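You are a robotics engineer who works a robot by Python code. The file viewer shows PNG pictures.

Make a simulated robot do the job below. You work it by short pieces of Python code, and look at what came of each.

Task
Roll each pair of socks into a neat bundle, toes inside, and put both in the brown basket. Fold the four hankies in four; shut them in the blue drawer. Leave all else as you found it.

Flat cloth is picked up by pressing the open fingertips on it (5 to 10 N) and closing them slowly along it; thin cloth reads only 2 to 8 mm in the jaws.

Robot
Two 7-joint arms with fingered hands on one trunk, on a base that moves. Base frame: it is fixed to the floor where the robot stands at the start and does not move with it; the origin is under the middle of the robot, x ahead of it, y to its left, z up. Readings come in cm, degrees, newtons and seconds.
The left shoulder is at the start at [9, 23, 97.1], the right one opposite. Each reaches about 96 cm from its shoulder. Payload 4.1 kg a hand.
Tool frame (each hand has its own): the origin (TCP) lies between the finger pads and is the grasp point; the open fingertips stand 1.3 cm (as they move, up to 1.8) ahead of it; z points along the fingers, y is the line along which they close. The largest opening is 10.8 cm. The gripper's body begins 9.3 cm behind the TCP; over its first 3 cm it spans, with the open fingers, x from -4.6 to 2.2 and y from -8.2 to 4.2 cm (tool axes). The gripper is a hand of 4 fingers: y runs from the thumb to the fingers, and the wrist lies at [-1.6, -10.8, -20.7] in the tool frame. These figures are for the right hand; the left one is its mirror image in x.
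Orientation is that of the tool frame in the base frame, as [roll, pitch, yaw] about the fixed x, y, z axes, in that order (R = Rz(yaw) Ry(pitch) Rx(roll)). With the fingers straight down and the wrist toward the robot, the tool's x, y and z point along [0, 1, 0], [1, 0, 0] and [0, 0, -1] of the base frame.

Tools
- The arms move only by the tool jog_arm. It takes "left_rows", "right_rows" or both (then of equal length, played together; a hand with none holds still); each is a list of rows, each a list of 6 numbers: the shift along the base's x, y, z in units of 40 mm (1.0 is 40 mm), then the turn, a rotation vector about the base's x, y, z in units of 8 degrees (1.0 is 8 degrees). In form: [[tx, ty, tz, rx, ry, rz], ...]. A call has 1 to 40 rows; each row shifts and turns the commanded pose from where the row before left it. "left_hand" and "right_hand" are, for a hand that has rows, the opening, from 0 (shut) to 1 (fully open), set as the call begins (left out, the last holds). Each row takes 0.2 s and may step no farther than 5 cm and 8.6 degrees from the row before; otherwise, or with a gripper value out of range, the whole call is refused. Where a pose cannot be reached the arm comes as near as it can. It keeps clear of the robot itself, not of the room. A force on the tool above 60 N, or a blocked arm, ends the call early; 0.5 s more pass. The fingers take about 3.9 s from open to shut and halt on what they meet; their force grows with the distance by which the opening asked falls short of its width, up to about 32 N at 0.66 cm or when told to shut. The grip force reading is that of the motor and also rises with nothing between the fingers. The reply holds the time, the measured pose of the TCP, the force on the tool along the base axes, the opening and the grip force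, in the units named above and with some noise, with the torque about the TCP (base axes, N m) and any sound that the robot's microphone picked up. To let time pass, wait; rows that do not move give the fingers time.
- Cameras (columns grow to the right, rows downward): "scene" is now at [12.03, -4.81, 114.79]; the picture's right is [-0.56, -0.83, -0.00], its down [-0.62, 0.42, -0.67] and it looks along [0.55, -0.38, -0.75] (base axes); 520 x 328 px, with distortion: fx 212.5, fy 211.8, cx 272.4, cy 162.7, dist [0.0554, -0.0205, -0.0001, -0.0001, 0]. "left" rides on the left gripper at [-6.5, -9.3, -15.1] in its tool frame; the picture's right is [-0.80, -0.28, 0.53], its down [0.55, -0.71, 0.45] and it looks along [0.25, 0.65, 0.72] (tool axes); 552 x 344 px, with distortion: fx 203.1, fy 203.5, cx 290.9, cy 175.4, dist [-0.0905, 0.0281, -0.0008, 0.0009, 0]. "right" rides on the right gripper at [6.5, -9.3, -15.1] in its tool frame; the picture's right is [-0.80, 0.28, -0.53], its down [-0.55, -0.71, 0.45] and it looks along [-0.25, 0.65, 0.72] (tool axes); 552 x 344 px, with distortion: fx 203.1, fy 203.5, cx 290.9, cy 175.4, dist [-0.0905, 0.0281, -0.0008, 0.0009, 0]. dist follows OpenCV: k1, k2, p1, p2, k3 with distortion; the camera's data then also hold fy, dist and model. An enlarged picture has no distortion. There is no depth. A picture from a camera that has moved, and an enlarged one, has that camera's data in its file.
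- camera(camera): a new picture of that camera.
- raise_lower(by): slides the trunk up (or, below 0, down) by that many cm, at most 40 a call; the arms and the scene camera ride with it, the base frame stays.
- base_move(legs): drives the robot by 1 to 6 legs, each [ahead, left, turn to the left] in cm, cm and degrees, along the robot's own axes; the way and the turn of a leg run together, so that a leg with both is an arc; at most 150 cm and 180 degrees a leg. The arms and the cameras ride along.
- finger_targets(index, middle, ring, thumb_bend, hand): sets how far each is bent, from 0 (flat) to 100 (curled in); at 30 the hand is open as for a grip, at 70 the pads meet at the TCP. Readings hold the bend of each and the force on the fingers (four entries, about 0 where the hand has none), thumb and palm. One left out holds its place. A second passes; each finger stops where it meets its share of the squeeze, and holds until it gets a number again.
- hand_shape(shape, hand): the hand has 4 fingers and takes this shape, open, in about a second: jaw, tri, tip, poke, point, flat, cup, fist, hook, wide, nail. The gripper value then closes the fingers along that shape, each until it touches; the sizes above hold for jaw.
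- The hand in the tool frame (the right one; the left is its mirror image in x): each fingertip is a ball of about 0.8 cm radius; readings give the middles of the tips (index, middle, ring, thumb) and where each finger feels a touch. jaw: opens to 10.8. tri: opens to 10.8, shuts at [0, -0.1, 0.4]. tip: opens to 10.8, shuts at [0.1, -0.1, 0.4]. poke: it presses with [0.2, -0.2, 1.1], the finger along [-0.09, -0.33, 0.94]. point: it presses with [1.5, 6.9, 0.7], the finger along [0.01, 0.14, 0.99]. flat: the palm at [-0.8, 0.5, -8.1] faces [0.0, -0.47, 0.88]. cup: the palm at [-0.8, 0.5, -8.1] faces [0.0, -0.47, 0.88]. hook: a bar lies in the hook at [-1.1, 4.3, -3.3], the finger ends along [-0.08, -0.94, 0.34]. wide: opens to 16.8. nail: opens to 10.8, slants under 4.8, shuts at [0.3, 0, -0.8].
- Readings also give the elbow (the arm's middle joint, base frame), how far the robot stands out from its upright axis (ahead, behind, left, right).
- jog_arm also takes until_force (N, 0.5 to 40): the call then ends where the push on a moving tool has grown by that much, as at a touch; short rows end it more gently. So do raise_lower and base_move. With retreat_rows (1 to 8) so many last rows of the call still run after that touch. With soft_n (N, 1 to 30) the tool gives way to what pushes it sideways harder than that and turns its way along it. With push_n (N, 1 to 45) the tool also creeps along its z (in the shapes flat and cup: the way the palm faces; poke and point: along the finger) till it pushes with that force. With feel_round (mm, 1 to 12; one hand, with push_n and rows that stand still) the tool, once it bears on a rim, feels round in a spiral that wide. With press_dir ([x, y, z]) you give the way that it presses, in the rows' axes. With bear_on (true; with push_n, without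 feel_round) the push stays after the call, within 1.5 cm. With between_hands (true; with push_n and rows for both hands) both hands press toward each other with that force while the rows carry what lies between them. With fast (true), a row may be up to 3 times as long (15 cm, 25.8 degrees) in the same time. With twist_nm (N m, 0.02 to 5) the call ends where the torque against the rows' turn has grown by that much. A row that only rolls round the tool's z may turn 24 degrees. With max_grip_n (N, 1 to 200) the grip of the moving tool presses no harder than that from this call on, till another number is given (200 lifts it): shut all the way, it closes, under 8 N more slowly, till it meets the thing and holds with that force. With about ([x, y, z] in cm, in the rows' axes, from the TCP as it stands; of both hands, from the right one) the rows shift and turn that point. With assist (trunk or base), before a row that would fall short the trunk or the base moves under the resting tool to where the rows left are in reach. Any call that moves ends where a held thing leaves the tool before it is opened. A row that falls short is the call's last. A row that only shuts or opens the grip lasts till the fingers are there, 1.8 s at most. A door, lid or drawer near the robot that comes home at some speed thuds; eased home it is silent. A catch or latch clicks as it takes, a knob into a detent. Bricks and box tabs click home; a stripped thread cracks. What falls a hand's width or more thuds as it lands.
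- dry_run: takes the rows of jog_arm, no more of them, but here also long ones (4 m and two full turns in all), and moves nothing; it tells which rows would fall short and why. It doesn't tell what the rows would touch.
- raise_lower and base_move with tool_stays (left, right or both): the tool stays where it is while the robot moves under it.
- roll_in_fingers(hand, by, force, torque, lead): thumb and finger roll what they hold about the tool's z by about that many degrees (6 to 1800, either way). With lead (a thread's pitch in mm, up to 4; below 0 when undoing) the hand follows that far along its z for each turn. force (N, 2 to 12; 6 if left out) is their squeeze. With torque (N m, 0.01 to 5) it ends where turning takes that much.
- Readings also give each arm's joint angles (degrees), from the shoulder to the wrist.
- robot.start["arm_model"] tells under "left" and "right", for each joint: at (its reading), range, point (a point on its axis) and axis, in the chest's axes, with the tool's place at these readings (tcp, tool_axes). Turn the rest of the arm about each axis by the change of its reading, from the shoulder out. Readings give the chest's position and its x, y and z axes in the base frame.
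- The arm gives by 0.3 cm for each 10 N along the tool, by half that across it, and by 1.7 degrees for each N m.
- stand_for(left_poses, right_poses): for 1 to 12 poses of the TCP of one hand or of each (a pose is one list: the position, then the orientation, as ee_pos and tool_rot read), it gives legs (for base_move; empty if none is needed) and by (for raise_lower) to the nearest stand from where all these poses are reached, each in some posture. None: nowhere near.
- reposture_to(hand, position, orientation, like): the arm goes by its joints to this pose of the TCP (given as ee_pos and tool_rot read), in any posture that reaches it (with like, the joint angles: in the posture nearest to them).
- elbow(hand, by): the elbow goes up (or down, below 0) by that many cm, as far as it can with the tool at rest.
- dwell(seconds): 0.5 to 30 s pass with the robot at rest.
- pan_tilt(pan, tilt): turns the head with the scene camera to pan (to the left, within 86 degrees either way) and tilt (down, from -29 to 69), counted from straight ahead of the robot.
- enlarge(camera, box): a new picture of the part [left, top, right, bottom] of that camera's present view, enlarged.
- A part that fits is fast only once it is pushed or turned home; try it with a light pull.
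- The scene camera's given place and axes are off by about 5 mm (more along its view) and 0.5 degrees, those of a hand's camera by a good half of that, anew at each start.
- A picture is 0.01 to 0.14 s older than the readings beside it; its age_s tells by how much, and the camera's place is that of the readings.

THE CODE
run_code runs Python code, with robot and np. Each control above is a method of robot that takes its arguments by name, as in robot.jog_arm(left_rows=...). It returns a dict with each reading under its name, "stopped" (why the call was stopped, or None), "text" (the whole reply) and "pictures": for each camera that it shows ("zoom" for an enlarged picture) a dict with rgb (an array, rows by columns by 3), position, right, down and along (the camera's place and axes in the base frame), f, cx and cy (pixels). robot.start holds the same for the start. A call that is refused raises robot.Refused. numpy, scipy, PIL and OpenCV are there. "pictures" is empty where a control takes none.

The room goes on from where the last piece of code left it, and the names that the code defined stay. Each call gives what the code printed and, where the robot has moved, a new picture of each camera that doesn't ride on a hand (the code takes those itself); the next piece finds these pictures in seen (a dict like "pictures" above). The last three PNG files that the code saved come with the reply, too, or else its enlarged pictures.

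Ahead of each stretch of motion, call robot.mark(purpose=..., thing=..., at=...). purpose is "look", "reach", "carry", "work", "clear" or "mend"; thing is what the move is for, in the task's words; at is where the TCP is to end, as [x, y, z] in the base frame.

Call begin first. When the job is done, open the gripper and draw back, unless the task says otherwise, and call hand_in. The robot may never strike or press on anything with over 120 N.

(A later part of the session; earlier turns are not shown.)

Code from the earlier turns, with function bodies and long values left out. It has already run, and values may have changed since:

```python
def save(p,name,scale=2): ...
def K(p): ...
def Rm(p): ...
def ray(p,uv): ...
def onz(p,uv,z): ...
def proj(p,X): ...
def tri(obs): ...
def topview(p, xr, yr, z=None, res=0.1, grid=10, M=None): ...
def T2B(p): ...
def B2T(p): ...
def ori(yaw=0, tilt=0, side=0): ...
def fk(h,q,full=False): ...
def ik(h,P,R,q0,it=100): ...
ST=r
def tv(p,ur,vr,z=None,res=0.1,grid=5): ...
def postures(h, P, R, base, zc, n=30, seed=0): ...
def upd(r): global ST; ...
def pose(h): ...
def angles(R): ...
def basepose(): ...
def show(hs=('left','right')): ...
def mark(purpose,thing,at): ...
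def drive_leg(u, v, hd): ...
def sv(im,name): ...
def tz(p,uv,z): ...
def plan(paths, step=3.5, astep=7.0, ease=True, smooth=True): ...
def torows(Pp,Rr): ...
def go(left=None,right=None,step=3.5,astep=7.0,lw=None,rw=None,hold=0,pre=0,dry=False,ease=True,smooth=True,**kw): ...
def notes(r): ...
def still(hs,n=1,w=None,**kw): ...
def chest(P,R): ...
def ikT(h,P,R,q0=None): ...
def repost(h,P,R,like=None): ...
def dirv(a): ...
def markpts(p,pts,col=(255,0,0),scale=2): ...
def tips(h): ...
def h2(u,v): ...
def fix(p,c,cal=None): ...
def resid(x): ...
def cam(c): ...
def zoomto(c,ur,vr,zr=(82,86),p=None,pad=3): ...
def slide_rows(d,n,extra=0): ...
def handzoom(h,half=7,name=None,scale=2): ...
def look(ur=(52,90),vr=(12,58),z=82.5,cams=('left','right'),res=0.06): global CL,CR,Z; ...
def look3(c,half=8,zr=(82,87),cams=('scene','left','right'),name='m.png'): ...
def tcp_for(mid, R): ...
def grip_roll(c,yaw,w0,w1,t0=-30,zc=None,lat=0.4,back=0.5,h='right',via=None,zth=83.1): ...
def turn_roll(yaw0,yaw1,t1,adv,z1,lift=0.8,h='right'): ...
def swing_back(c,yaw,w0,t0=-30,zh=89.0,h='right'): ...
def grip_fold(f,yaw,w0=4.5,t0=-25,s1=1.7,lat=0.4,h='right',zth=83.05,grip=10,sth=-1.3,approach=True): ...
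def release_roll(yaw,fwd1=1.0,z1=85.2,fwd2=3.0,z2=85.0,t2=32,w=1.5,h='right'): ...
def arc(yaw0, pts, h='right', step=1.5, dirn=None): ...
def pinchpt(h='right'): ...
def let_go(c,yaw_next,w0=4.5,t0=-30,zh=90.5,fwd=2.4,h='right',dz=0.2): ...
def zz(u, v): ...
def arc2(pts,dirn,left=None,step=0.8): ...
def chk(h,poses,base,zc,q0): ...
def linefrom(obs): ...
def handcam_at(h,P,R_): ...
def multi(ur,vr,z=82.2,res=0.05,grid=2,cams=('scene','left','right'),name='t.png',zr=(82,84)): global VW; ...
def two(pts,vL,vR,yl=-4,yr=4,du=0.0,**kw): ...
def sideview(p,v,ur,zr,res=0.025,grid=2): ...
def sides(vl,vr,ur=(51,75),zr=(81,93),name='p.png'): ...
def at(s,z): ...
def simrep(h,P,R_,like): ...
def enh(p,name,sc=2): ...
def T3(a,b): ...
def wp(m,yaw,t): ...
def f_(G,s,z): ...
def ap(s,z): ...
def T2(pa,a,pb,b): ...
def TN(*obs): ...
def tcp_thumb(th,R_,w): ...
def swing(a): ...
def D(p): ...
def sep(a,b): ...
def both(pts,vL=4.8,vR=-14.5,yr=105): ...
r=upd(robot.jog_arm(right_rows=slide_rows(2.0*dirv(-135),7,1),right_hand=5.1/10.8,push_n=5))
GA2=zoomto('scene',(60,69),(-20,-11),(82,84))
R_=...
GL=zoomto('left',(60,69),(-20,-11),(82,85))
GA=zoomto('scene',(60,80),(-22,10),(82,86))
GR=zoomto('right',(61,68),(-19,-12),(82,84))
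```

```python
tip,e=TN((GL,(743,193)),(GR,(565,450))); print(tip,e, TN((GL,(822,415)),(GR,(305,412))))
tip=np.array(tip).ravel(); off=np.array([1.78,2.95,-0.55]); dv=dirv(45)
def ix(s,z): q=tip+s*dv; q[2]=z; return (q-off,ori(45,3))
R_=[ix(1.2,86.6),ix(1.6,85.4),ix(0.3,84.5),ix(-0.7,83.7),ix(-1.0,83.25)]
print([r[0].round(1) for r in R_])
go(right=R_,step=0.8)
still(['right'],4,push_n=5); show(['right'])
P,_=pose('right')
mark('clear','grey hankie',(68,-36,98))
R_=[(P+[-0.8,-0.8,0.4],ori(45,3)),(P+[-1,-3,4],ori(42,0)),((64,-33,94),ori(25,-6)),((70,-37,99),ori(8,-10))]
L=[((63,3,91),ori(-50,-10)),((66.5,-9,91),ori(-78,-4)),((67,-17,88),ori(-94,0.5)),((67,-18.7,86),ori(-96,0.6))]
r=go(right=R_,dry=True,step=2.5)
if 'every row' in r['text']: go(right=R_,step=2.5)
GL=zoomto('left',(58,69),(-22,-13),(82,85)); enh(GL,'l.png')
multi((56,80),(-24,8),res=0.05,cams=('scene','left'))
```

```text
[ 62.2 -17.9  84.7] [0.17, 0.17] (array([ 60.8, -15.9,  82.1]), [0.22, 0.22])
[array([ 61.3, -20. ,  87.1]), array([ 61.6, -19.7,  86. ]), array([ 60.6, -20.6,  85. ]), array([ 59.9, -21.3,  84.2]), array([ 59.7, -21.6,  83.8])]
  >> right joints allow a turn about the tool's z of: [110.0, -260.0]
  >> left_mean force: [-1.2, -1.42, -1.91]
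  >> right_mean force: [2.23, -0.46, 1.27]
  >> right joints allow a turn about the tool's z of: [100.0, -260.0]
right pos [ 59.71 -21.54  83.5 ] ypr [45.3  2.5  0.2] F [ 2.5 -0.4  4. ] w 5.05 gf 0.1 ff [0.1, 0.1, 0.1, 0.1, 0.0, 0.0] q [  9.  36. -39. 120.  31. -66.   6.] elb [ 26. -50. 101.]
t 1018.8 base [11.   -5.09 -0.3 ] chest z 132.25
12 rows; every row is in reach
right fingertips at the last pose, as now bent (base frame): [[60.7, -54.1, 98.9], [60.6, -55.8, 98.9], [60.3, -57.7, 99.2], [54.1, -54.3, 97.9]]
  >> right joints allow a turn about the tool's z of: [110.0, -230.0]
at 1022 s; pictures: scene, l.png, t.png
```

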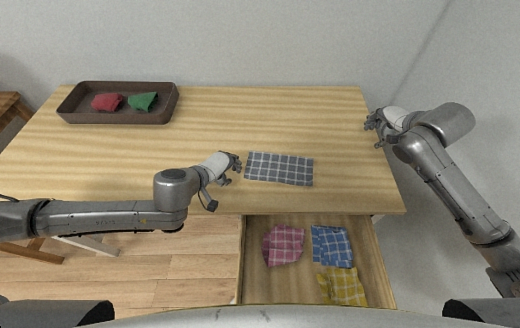

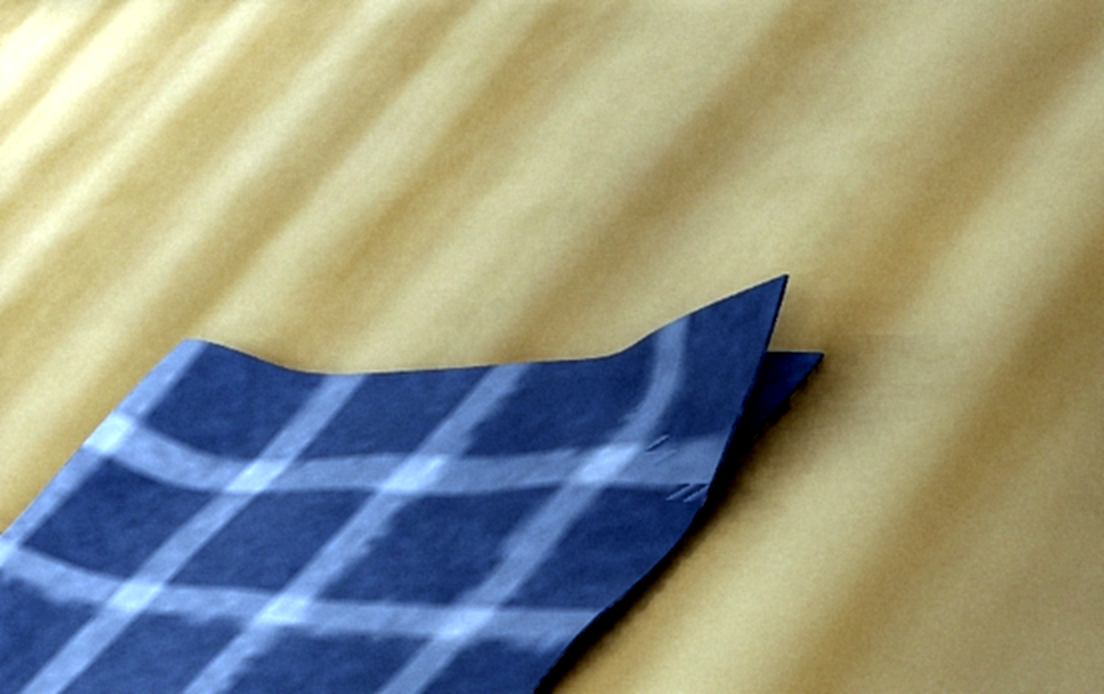

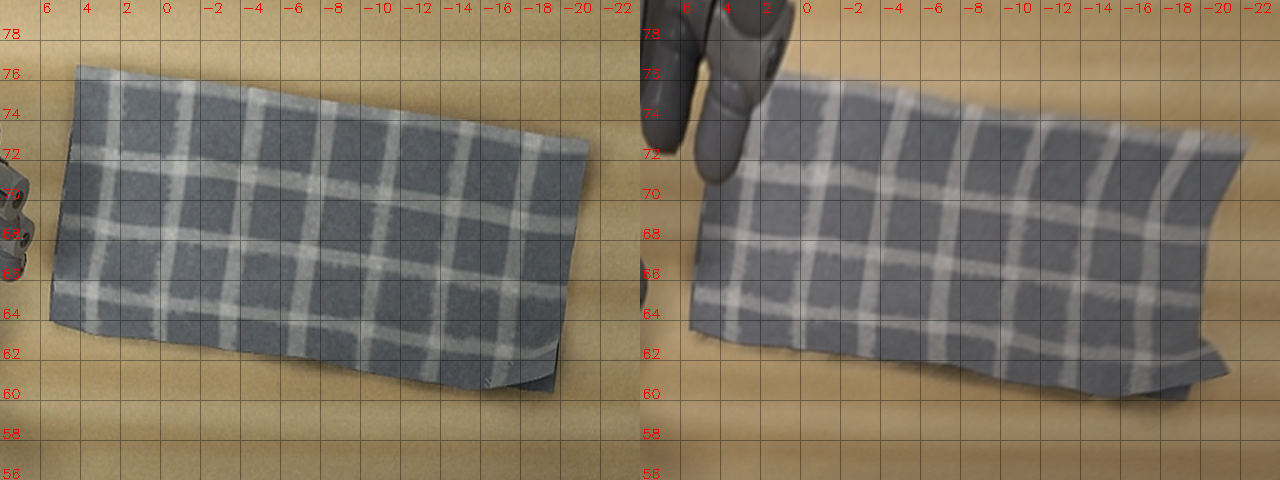

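```python
poses=[((66,-4,89),ori(-75,-5)),((68,-8.1,83.4),ori(-98,0)),((64,-7,83.4),ori(-55,0)),((59.1,-6,83.4),ori(-12,0)),((52,-4,89),ori(-12,-25)),((46,-3.5,84),ori(-12,-42)),((50,-4,82.5),ori(-12,-42)),((52,-4.5,88),ori(-12,-25)),((59,-6,92),ori(-12,-5)),((68,-8,85),ori(-12,10))]
chk('left',poses,basepose(),132.24,ST['left_joint angles'])
print(robot.start['arm_model']['left']['range'])
r=go(left=poses[:7],dry=True,step=4,astep=8)
```

```text
l [66 -4 89] [-75.  -5.   0.] q [  75.   43. -113.  104.   26.  -10.   51.] e 0.0 elb [ 54.  35. 128.] wr [ 64.   9. 109.]
l [68.  -8.1 83.4] [-98.   0.   0.] q [  87.   21. -137.   81.   35.   19.   45.] e 0.0 elb [ 58.  20. 130.] wr [ 71.   2. 104.]
l [64.  -7.  83.4] [-55.   0.   0.] q [  59.   36. -100.  104.   20.  -37.   60.] e 0.0 elb [ 52.  33. 118.] wr [ 59.   3. 104.]
l [59.1 -6.  83.4] [-12.   0.   0.] q [ 43.  29. -89. 112.   4. -80.  91.] e 0.0 elb [ 45.  31. 107.] wr [ 49.  -2. 104.]
l [52 -4 89] [-12. -25.   0.] q [  34.   32. -100.  122.  -35.  -92.   99.] e 0.0 elb [ 40.  34. 104.] wr [ 34.   1. 103.]
l [46.  -3.5 84. ] [-12. -42.   0.] q [  25.   28. -110.  105.  -63.  -94.  111.] e 0.0 elb [ 34.  33. 100.] wr [25.  3. 92.]
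l [50.  -4.  82.5] [-12. -42.   0.] q [  28.   28. -108.  101.  -59.  -90.  115.] e 0.0 elb [ 36.  33. 101.] wr [29.  2. 91.]
l [52.  -4.5 88. ] [-12. -25.   0.] q [  33.   31. -100.  120.  -36.  -90.   99.] e 0.0 elb [ 39.  34. 104.] wr [ 34.   1. 102.]
l [59 -6 92] [-12.  -5.  -0.] q [ 44.  30. -84. 123.   3. -90.  88.] e 0.0 elb [ 46.  32. 109.] wr [ 47.  -2. 112.]
l [68 -8 85] [-12.  10.   0.] q [ 51.  24. -79.  98.  27. -75.  78.] e 0.0 elb [ 50.  27. 111.] wr [ 61.  -5. 107.]
[[-66.0, 170.0], [-23.0, 147.0], [-147.0, 147.0], [2.0, 144.0], [-164.0, 164.0], [-115.0, 115.0], [-172.0, 172.0]]
27 rows; every row is in reach
left fingertips at the last pose, as now bent (base frame): [[48.2, -18.9, 83.6], [49.1, -17.3, 83.6], [49.7, -15.5, 83.9], [45.9, -16.6, 80.8]]
at 1022 s; pictures: scene
```

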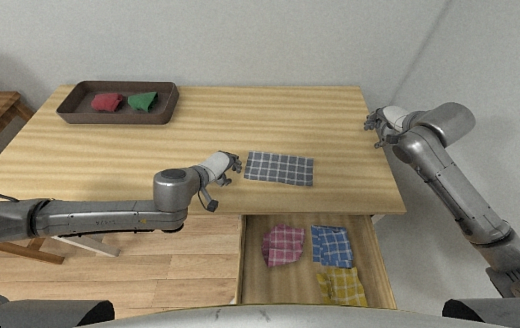

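```python
show(['left','right'])
p=cam('scene'); save(p,'s.png',2)
```

```text
left pos [60.06  7.98 90.51] ypr [-29.9 -16.2   0.4] F [-1.7 -1.4 -2.1] w 2.62 gf 0.0 ff [0.0, 0.0, 0.0, 0.1, 0.0, 0.1] q [ 32.  59. -82. 126. -16. -49.  82.] elb [ 36.  48. 115.]
right pos [ 69.98 -37.06  98.78] ypr [ 7.9 -9.5  0.1] F [ 0.  -0.5 -1. ] w 5.1 gf 0.1 ff [0.0, 0.0, 0.0, 0.1, 0.1, 0.0] q [ 10.  41. -16. 124.  24. -73.  30.] elb [ 27. -53. 104.]
t 1021.5 base [11.   -5.09 -0.3 ] chest z 132.24
at 1022 s; pictures: s.png
```

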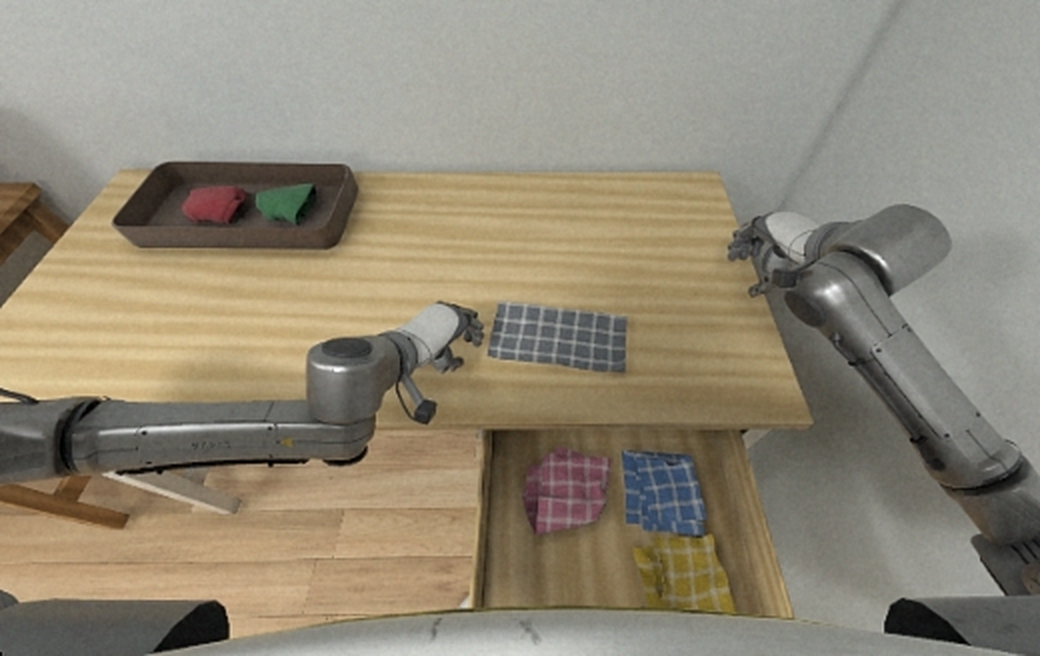

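```python
multi((56,82),(-26,10),z=82.5,res=0.05,grid=2,cams=('scene','left','right'))
r=go(left=[((64,0,90),ori(-65,-8)),((68,-8.1,86.5),ori(-98,0)),((68,-8.1,83.8),ori(-98,0)),((63.5,-7,83.6),ori(-55,0)),((59.1,-6,83.6),ori(-12,0))],dry=True)
```

```text
25 rows; every row is in reach
left fingertips at the last pose, as now bent (base frame): [[56.7, -23.4, 83.2], [57.5, -21.8, 83.1], [58.4, -20.2, 83.5], [53.4, -20.6, 83.3]]
at 1022 s; pictures: scene
```

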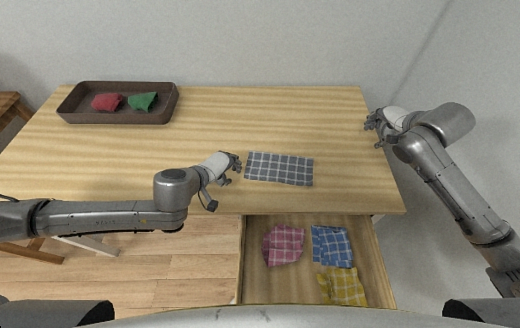

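```python
multi((56,82),(-26,10),z=82.5,res=0.06,grid=2,cams=('scene','left','right'),name='t1.png')
```

```text
at 1022 s; pictures: t1.png
```

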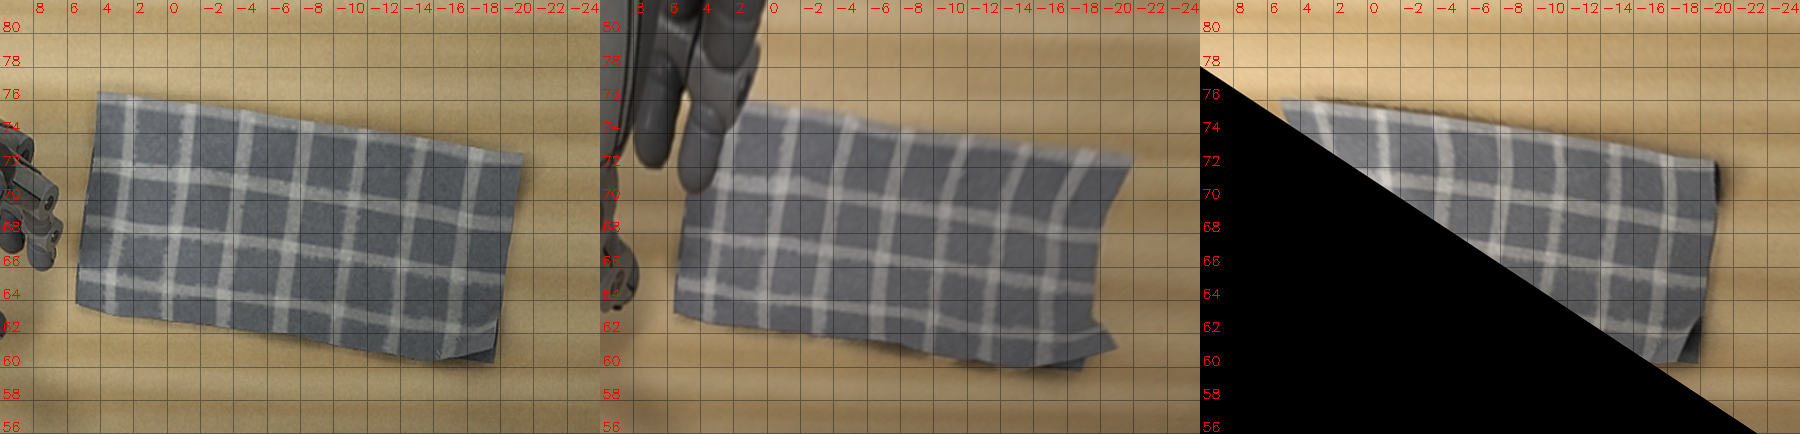

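```python
mark('reach','grey hanky',(68,-8.1,83.6))
r=go(left=[((64,0.5,89.5),ori(-65,-8)),((67.8,-7.6,86.8),ori(-96,0)),((68,-8.1,84.0),ori(-98,0))],lw=10,step=2.5,astep=7)
show(['left']); print(tips('left').round(1))
r=still(['left'],4,push_n=4)
show(['left']); print(tips('left').round(1))
```

```text
>> left joints allow a turn about the tool's z of: [240.0, -190.0]
left pos [68.01 -8.26 83.99] ypr [-98.2   0.2  -0.4] F [-0.5 -1.7  1.3] w 10.26 gf 0.0 ff [0.0, 0.1, 0.0, 0.1, 0.1, 0.0] q [  87.   23. -135.   81.   28.   19.   50.] elb [ 58.  21. 131.]
t 1024.4 base [11.   -5.09 -0.3 ] chest z 132.35
[[ 66.3 -13.8  83.5]
 [ 68.1 -14.   83.6]
 [ 69.9 -14.4  84. ]
 [ 69.5  -2.7  83.7]]
  >> left_mean force: [-0.13, -1.38, 0.33]
  >> right_mean force: [0.2, -0.07, -0.7]
  >> left joints allow a turn about the tool's z of: [90.0, -190.0]
left pos [67.95 -8.22 83.4 ] ypr [-98.1   0.1  -0.4] F [ 0.2 -1.9  1.9] w 10.26 gf 8.2 ff [0.0, 0.0, 0.0, 0.0, 0.0, 0.0] q [  86.   22. -135.   80.   28.   18.   50.] elb [ 58.  21. 130.]
t 1025.7 base [11.   -5.09 -0.3 ] chest z 132.35
[[ 66.3 -13.8  82.9]
 [ 68.1 -13.9  83. ]
 [ 69.9 -14.4  83.4]
 [ 69.5  -2.7  83.1]]
at 1026 s; pictures: scene
```

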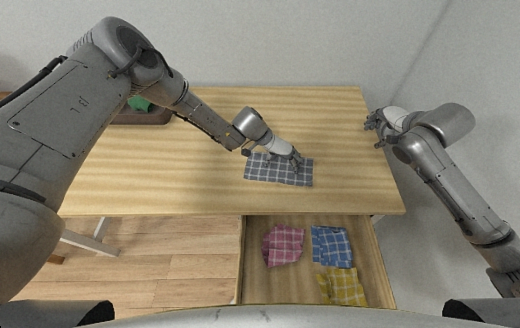

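```python
mark('work','grey hanky',(59.1,-6,83.4))
r=go(left=[((64.8,-7.4,83.35),ori(-68,-0.8))],step=1.0,astep=4,push_n=5,pre=1)
show(['left']); print(tips('left').round(1))
multi((48,82),(-26,10),z=82.4,res=0.06,grid=2,cams=('scene','left','right'),name='t1.png')
```

```text
>> left joints allow a turn about the tool's z of: [190.0, -150.0]
left pos [64.87 -7.47 83.09] ypr [-67.9  -0.9   0.2] F [ 2.5 -3.4  5.9] w 9.32 gf 0.7 ff [0.1, 0.1, 0.1, 0.0, 0.1, 0.0] q [  68.   35. -110.   99.   21.  -20.   58.] elb [ 54.  31. 122.]
t 1028.1 base [11.   -5.09 -0.3 ] chest z 132.36
[[ 66.1 -12.9  82.6]
 [ 67.9 -12.3  82.8]
 [ 69.3 -11.   83.2]
 [ 63.4  -2.2  82.7]]
at 1028 s; pictures: scene, t1.png
```

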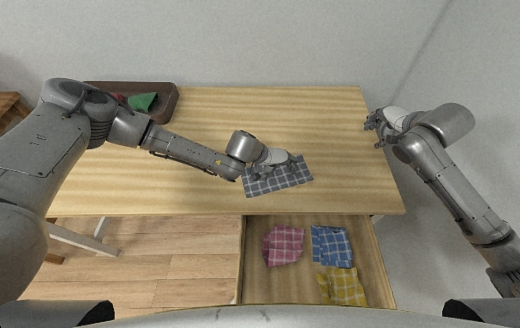

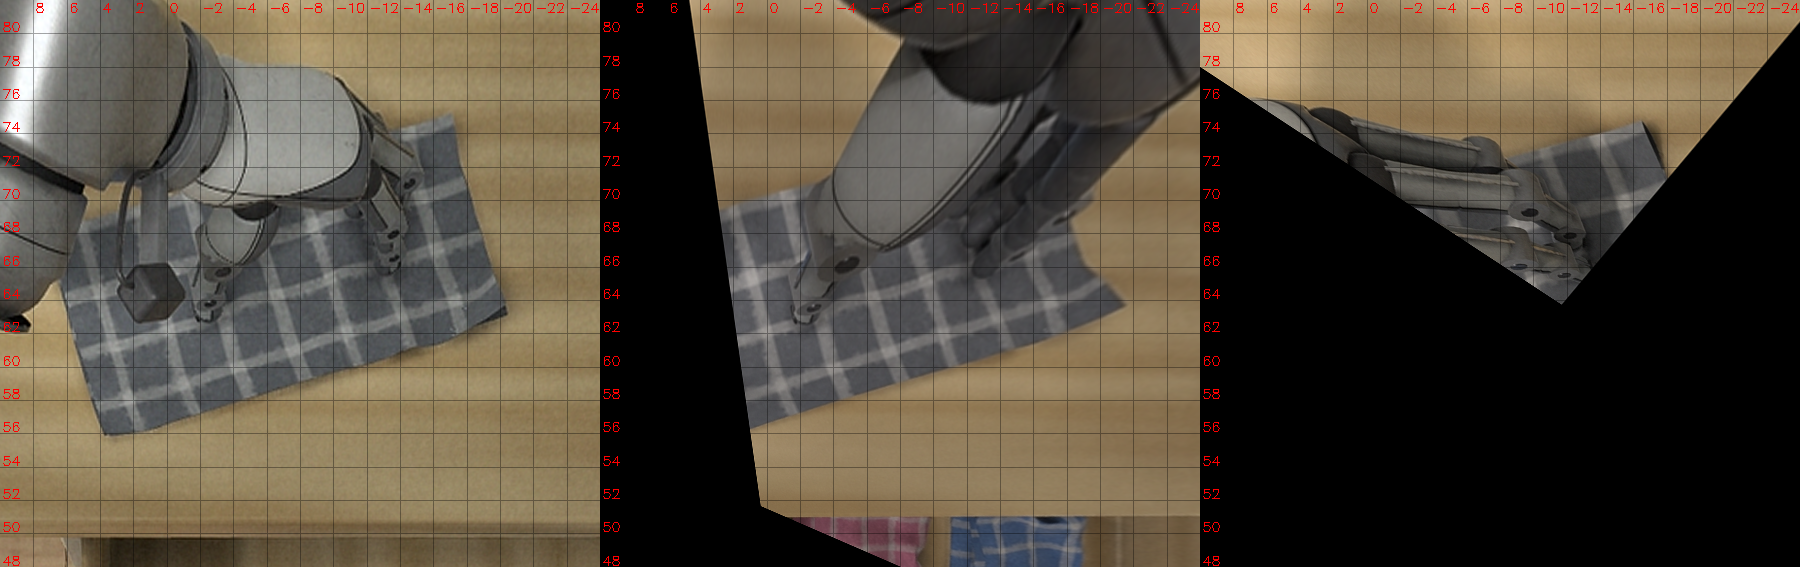

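```python
z=pose('left')[0][2]+0.1
r=go(left=[((64.4,-7.3,z),ori(-38,-0.8)),((63.0,-7.1,z),ori(-11,-0.8)),((59.9,-7,z),ori(-5,-0.8))],step=1.0,astep=4,push_n=4)
show(['left']); print(tips('left').round(1))
multi((42,78),(-22,10),z=82.4,res=0.06,grid=2,cams=('scene','left','right'),name='t1.png')
```

```text
>> left joints allow a turn about the tool's z of: [240.0, -50.0]
left pos [59.99 -6.9  83.04] ypr [-5.2 -0.7 -0. ] F [ 3.5 -1.   5.5] w 9.26 gf 1.0 ff [0.0, 0.0, 0.0, 0.0, 0.0, 0.1] q [ 44.  26. -90. 110.   4. -84.  98.] elb [ 46.  29. 107.]
t 1032.3 base [11.   -5.09 -0.3 ] chest z 132.35
[[65.4 -8.3 82.6]
 [65.5 -6.4 82.7]
 [65.2 -4.5 83.1]
 [54.8 -5.8 82.7]]
at 1033 s; pictures: scene, t1.png
```

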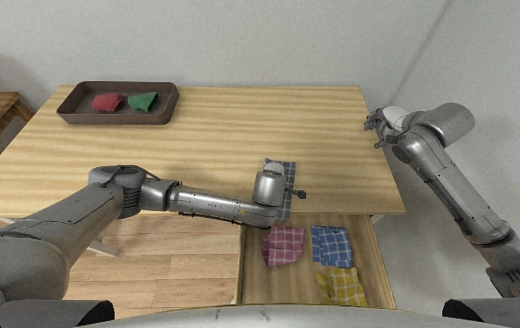

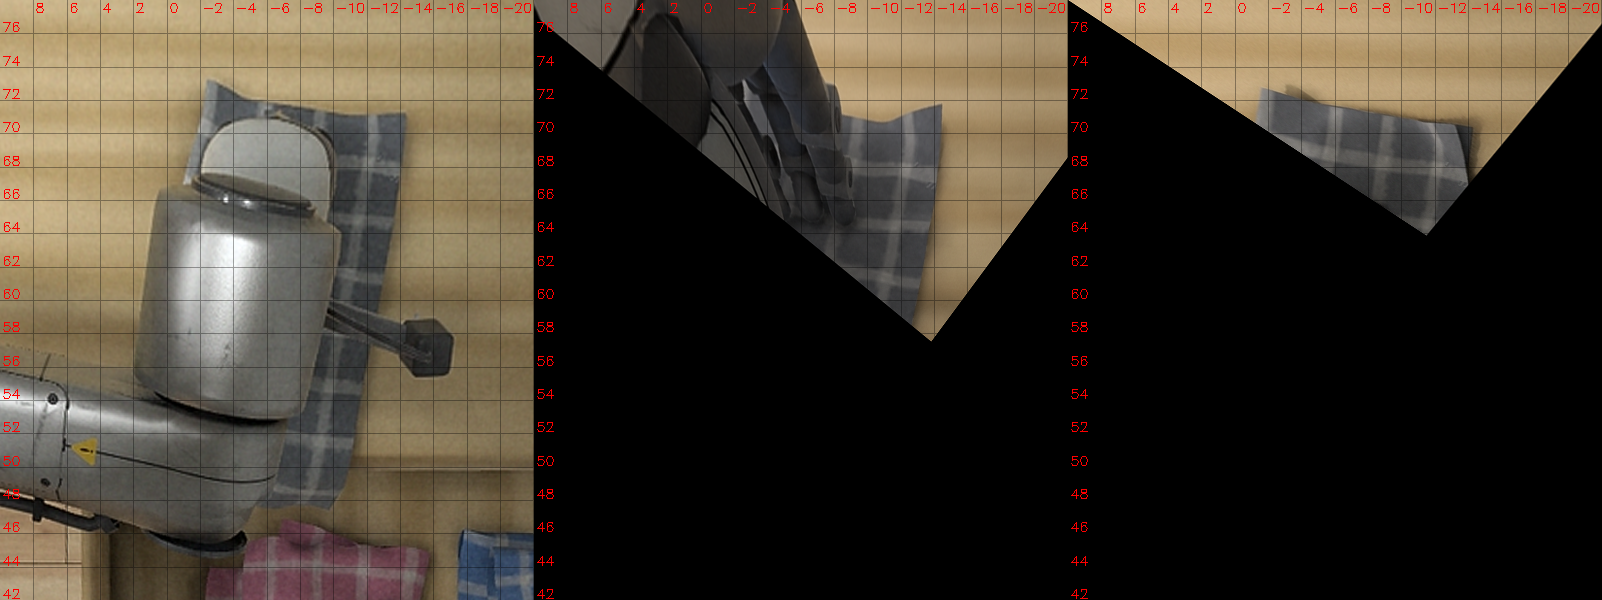

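```python
mark('reach','grey hanky',(46,-3.8,84.5))
path=[((59.6,-6.9,85.5),ori(-5,-2)),((54,-5.3,88.5),ori(-8,-20)),((47.5,-4,87.3),ori(-10,-37)),((45.5,-3.8,85),ori(-10,-42))]
r=go(left=path,dry=True)
if 'every row' in r['text']:
    r=go(left=path,lw=4.2,step=2.5,astep=6)
    show(['left']); print(tips('left').round(1))
    pL=cam('left'); save(pL,'l.png',2)
    pS=zoomto('scene',(42,76),(-18,6),(80,84)); save(pS,'s.png',2)
    pR=cam('right'); save(pR,'r.png',2)
```

```text
8 rows; every row is in reach
left fingertips at the last pose, as now bent (base frame): [[46.2, -18.5, 88.0], [46.9, -16.7, 88.0], [47.1, -14.8, 88.0], [39.5, -13.7, 81.0]]
STOPPED: stopped in row 3 (left hand): the held thing left the tool; the commanded pose is now the measured one
  >> left joints allow a turn about the tool's z of: [220.0, -40.0]
  >> stopped in row 3 (left hand): the held thing left the tool; the commanded pose is now the measured one
left pos [58.69 -6.68 86.16] ypr [-5.1 -5.6 -0.3] F [-0.1 -1.7 -1.9] w 7.67 gf 0.0 ff [0.0, 0.0, 0.0, 0.0, 0.0, 0.1] q [ 43.  27. -91. 116.  -2. -90.  99.] elb [ 45.  30. 107.]
t 1033.3 base [11.   -5.09 -0.3 ] chest z 132.34
[[63.3 -7.9 86.3]
 [63.4 -6.1 86.2]
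 [63.5 -4.3 86.6]
 [54.4 -5.7 85.5]]
at 1034 s; pictures: scene, l.png, s.png, r.png
```

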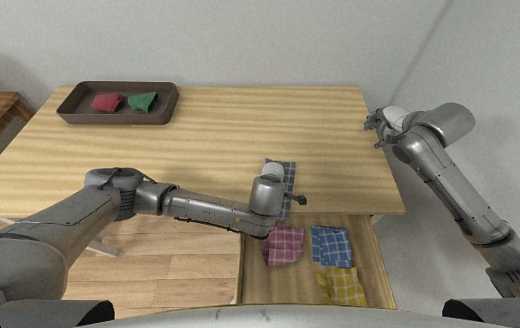

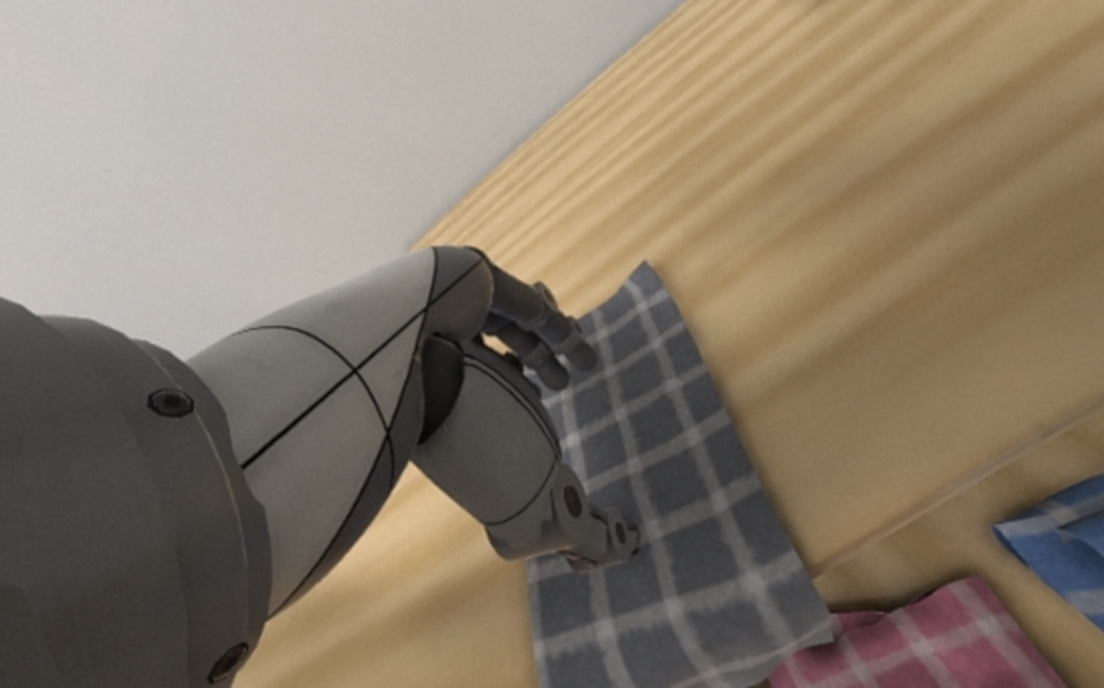

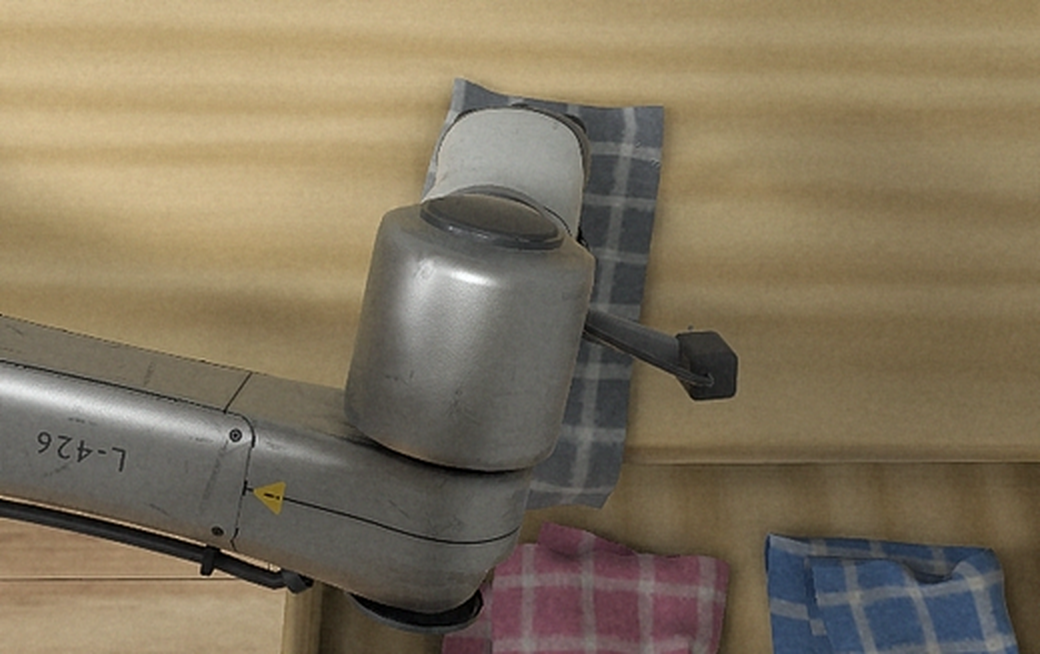

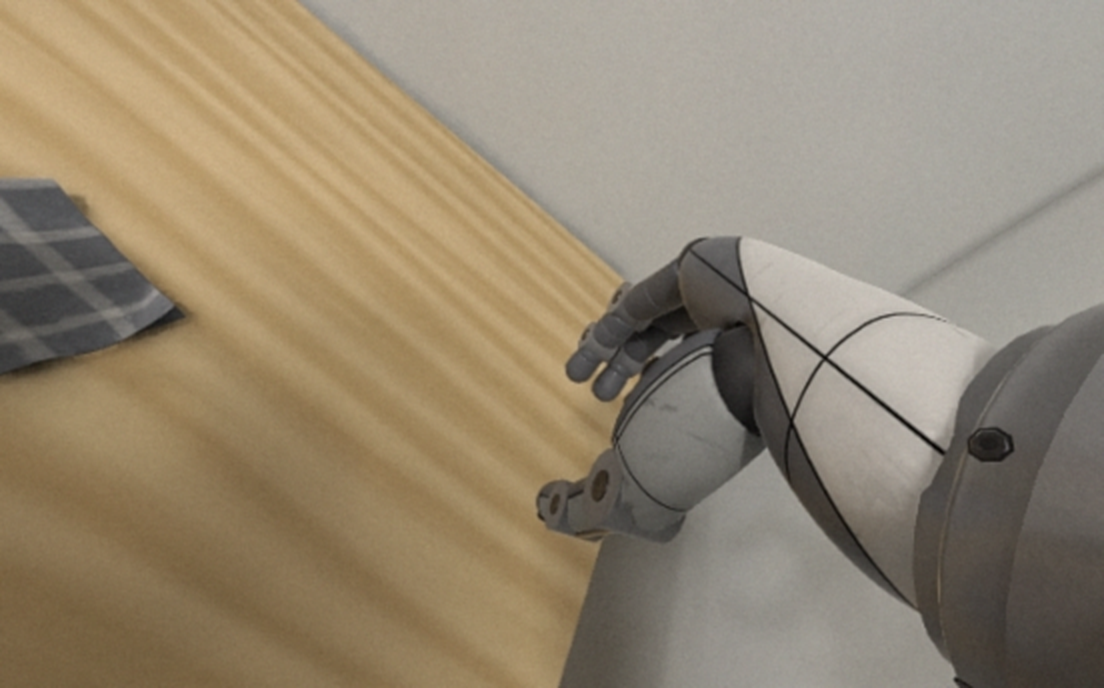

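```python
path=[((54,-5.3,88.5),ori(-8,-20)),((47.5,-4,87.3),ori(-10,-37)),((45.5,-3.8,85),ori(-10,-42))]
r=go(left=path,lw=4.2,step=2.5,astep=6)
show(['left']); print(tips('left').round(1))
pL=cam('left'); save(pL,'l.png',2)
pS=zoomto('scene',(42,76),(-18,6),(80,84)); save(pS,'s.png',2)
pLz=zoomto('left',(44,54),(-12,3),(79,84)); save(pLz,'lz.png',2)
```

```text
>> left joints allow a turn about the tool's z of: [180.0, -120.0]
left pos [45.47 -3.82 85.  ] ypr [-10.1 -42.2   0. ] F [-0.4 -1.2  0.9] w 4.32 gf 0.0 ff [0.0, 0.0, 0.0, 0.1, 0.0, 0.0] q [  24.   27. -110.  106.  -63.  -97.  110.] elb [ 34.  33. 100.]
t 1036.2 base [11.   -5.09 -0.3 ] chest z 132.32
[[47.7 -5.1 86.6]
 [47.9 -3.2 86.6]
 [48.2 -1.4 87.1]
 [43.6 -3.2 82.8]]
at 1036 s; pictures: scene, l.png, s.png, lz.png
```

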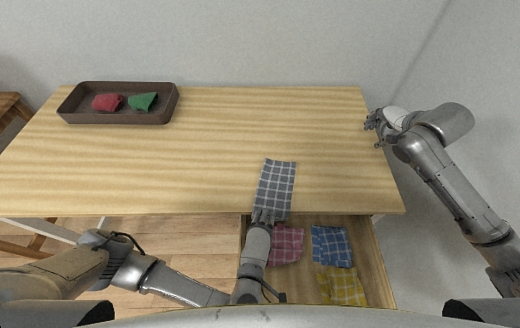

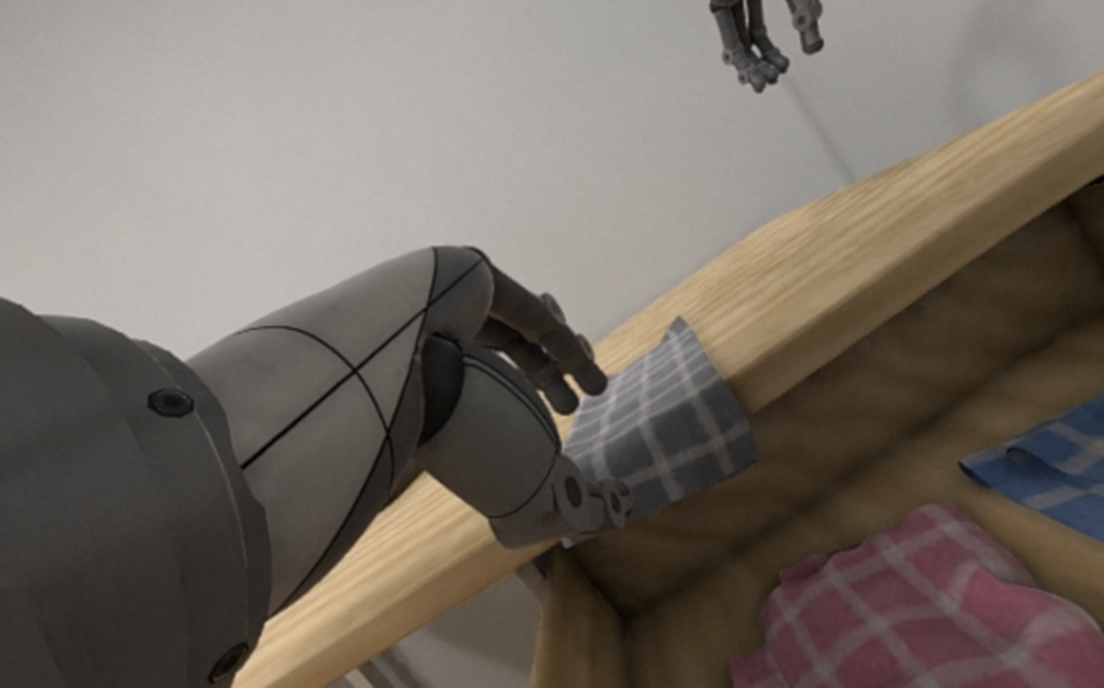

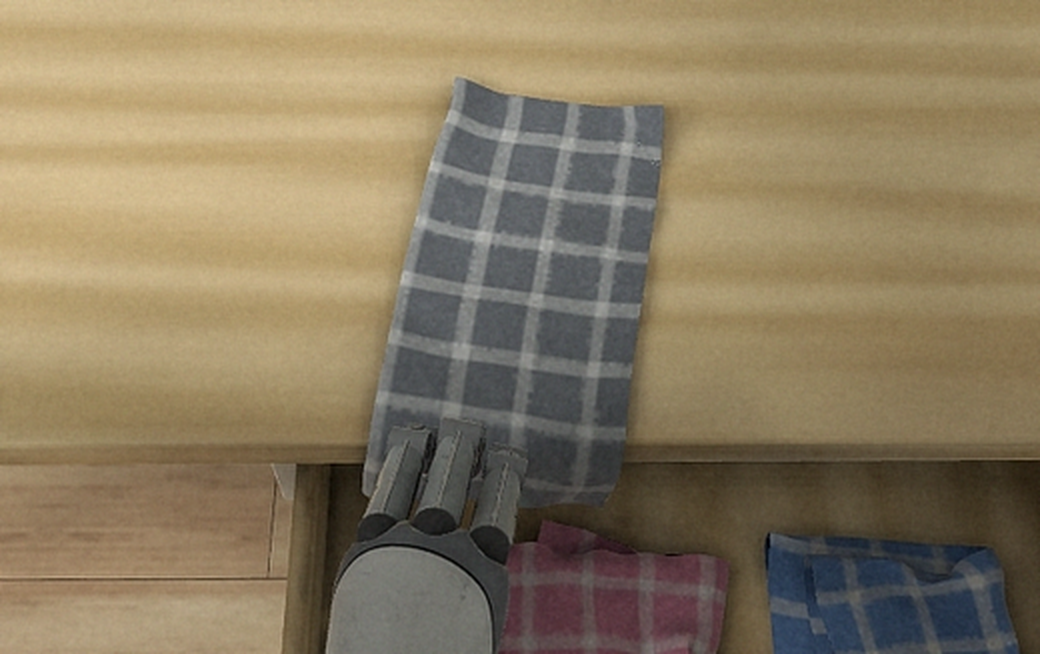

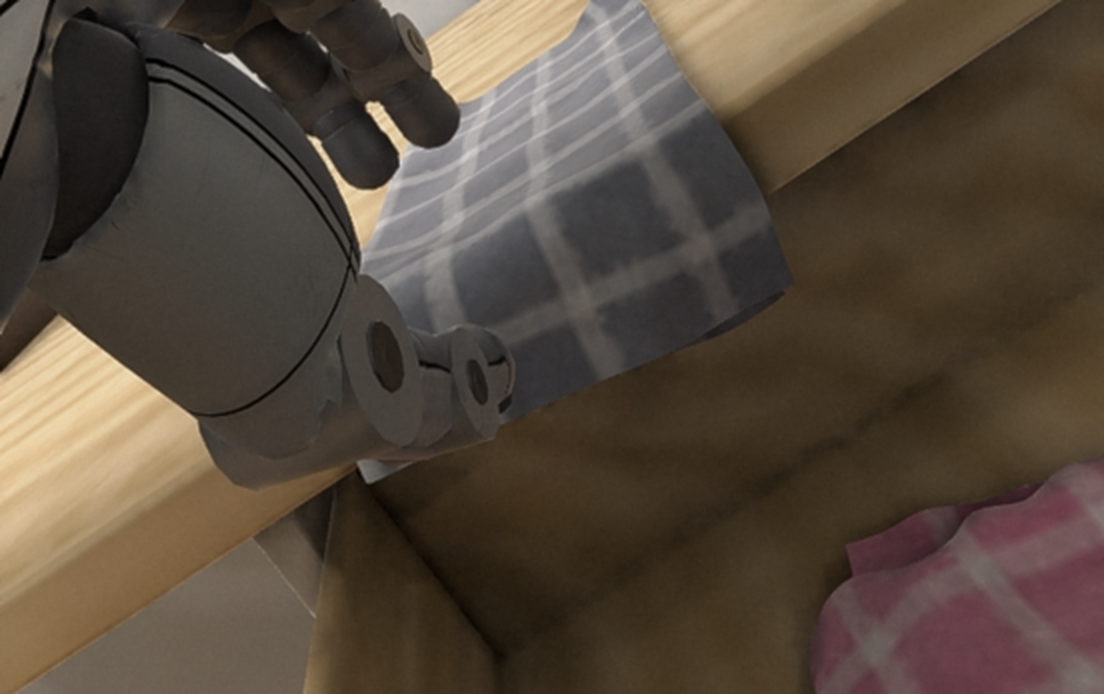

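```python
print('right corner',TN((pS,(605,505)),(pLz,(792,287))))
print('left corner',TN((pS,(364,494)),(pLz,(368,483))))
print('stripe1 end',TN((pS,(578,500)),(pLz,(735,315))))
print('stripe2 end',TN((pS,(517,507)),(pLz,(612,375))))
print('stripe1 x cross1',TN((pS,(583,482)),(pLz,(700,245))))
print('stripe1 x cross2',TN((pS,(590,433)),(pLz,(645,143))))
print('stripe2 x cross2',TN((pS,(520,422)),(pLz,(535,193))))
print('far right',TN((pS,(664,106)),(pL,(681,318))))
pSz=zoomto('scene',(44,54),(-13,4),(80,83)); enh(pSz,'sz.png')
sv(tv(pS,(44,78),(-18,6),z=82.4,res=0.05,grid=2),'t.png')
```

```text
right corner (array([ 49.5, -10.3,  77. ]), [0.07, 0.07])
left corner (array([49.4,  2. , 79. ]), [0.03, 0.03])
stripe1 end (array([49.7, -8.8, 77.1]), [0.17, 0.17])
stripe2 end (array([49. , -5.5, 78. ]), [0.33, 0.33])
stripe1 x cross1 (array([50. , -9.1, 79.1]), [0.1, 0.1])
stripe1 x cross2 (array([51.6, -9.5, 81.7]), [0.0, 0.0])
stripe2 x cross2 (array([52. , -6. , 82.2]), [0.09, 0.09])
far right (array([ 70.8, -14.5,  82.8]), [0.12, 0.12])
at 1036 s; pictures: sz.png, t.png
```

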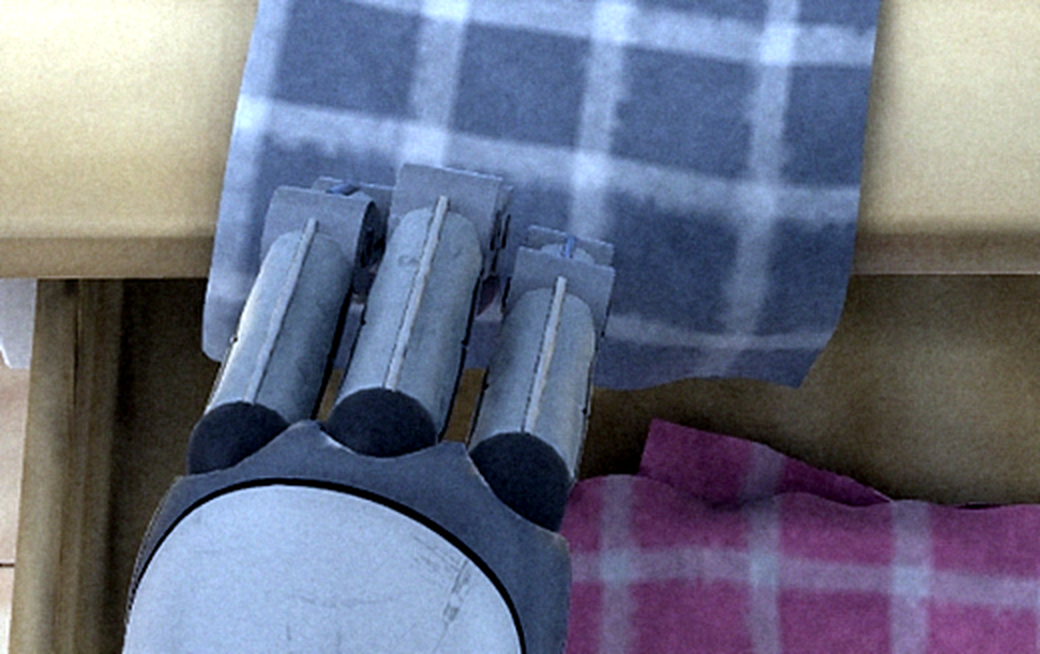

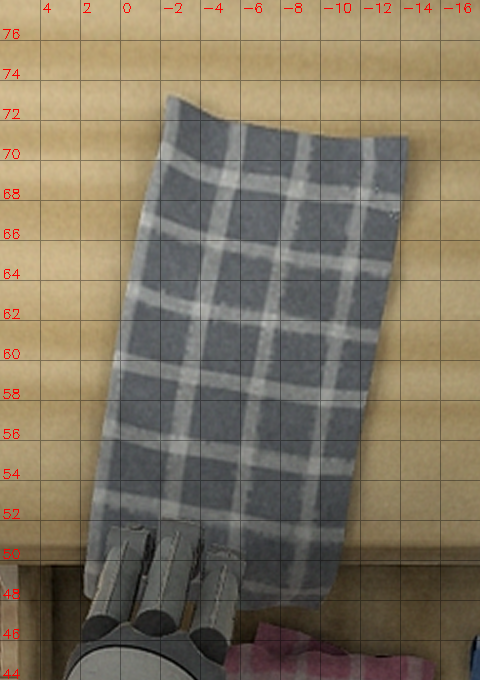

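```python
def ray(p,xy):
    X,e=None,None
    # ray through 2x pixel, table frame
    import numpy as np
    o=B2T(np.array(p['position'],float))
    return o
pE=zoomto('left',(48,53),(-22,-8),(77,83)); save(pE,'e.png',2)
pE2=zoomto('scene',(47,54),(-22,-8),(78,83)); save(pE2,'e2.png',2)
Rg=ori(-10,-55)
for th in [(46.5,-3.6,76.3),(50.2,-4.2,76.3),(49.1,-4.1,79.1),(49.2,-4.1,83)]:
    print(tcp_thumb(th,Rg,7.4))
r=go(left=[(tcp_thumb(th,Rg,7.4),Rg) for th in [(45,-3.4,78),(46.5,-3.6,76.3),(50.2,-4.2,76.3),(49.1,-4.1,79.1),(49.2,-4.1,83)]],dry=True)
print([j['range'] for j in robot.start['arm_model']['left']['joints']] if 'joints' in robot.start['arm_model']['left'] else robot.start['arm_model']['left'].keys())
```

```text
[48.84 -4.01 80.13]
[52.54 -4.61 80.13]
[51.44 -4.51 82.93]
[51.54 -4.51 86.83]
7 rows; every row is in reach
left fingertips at the last pose, as now bent (base frame): [[49.9, -19.8, 88.9], [50.6, -18.1, 88.8], [51.2, -16.3, 89.2], [47.3, -17.3, 84.2]]
dict_keys(['at', 'range', 'point', 'axis', 'slides', 'tcp', 'tool_axes'])
at 1036 s; pictures: scene, e.png, e2.png
```

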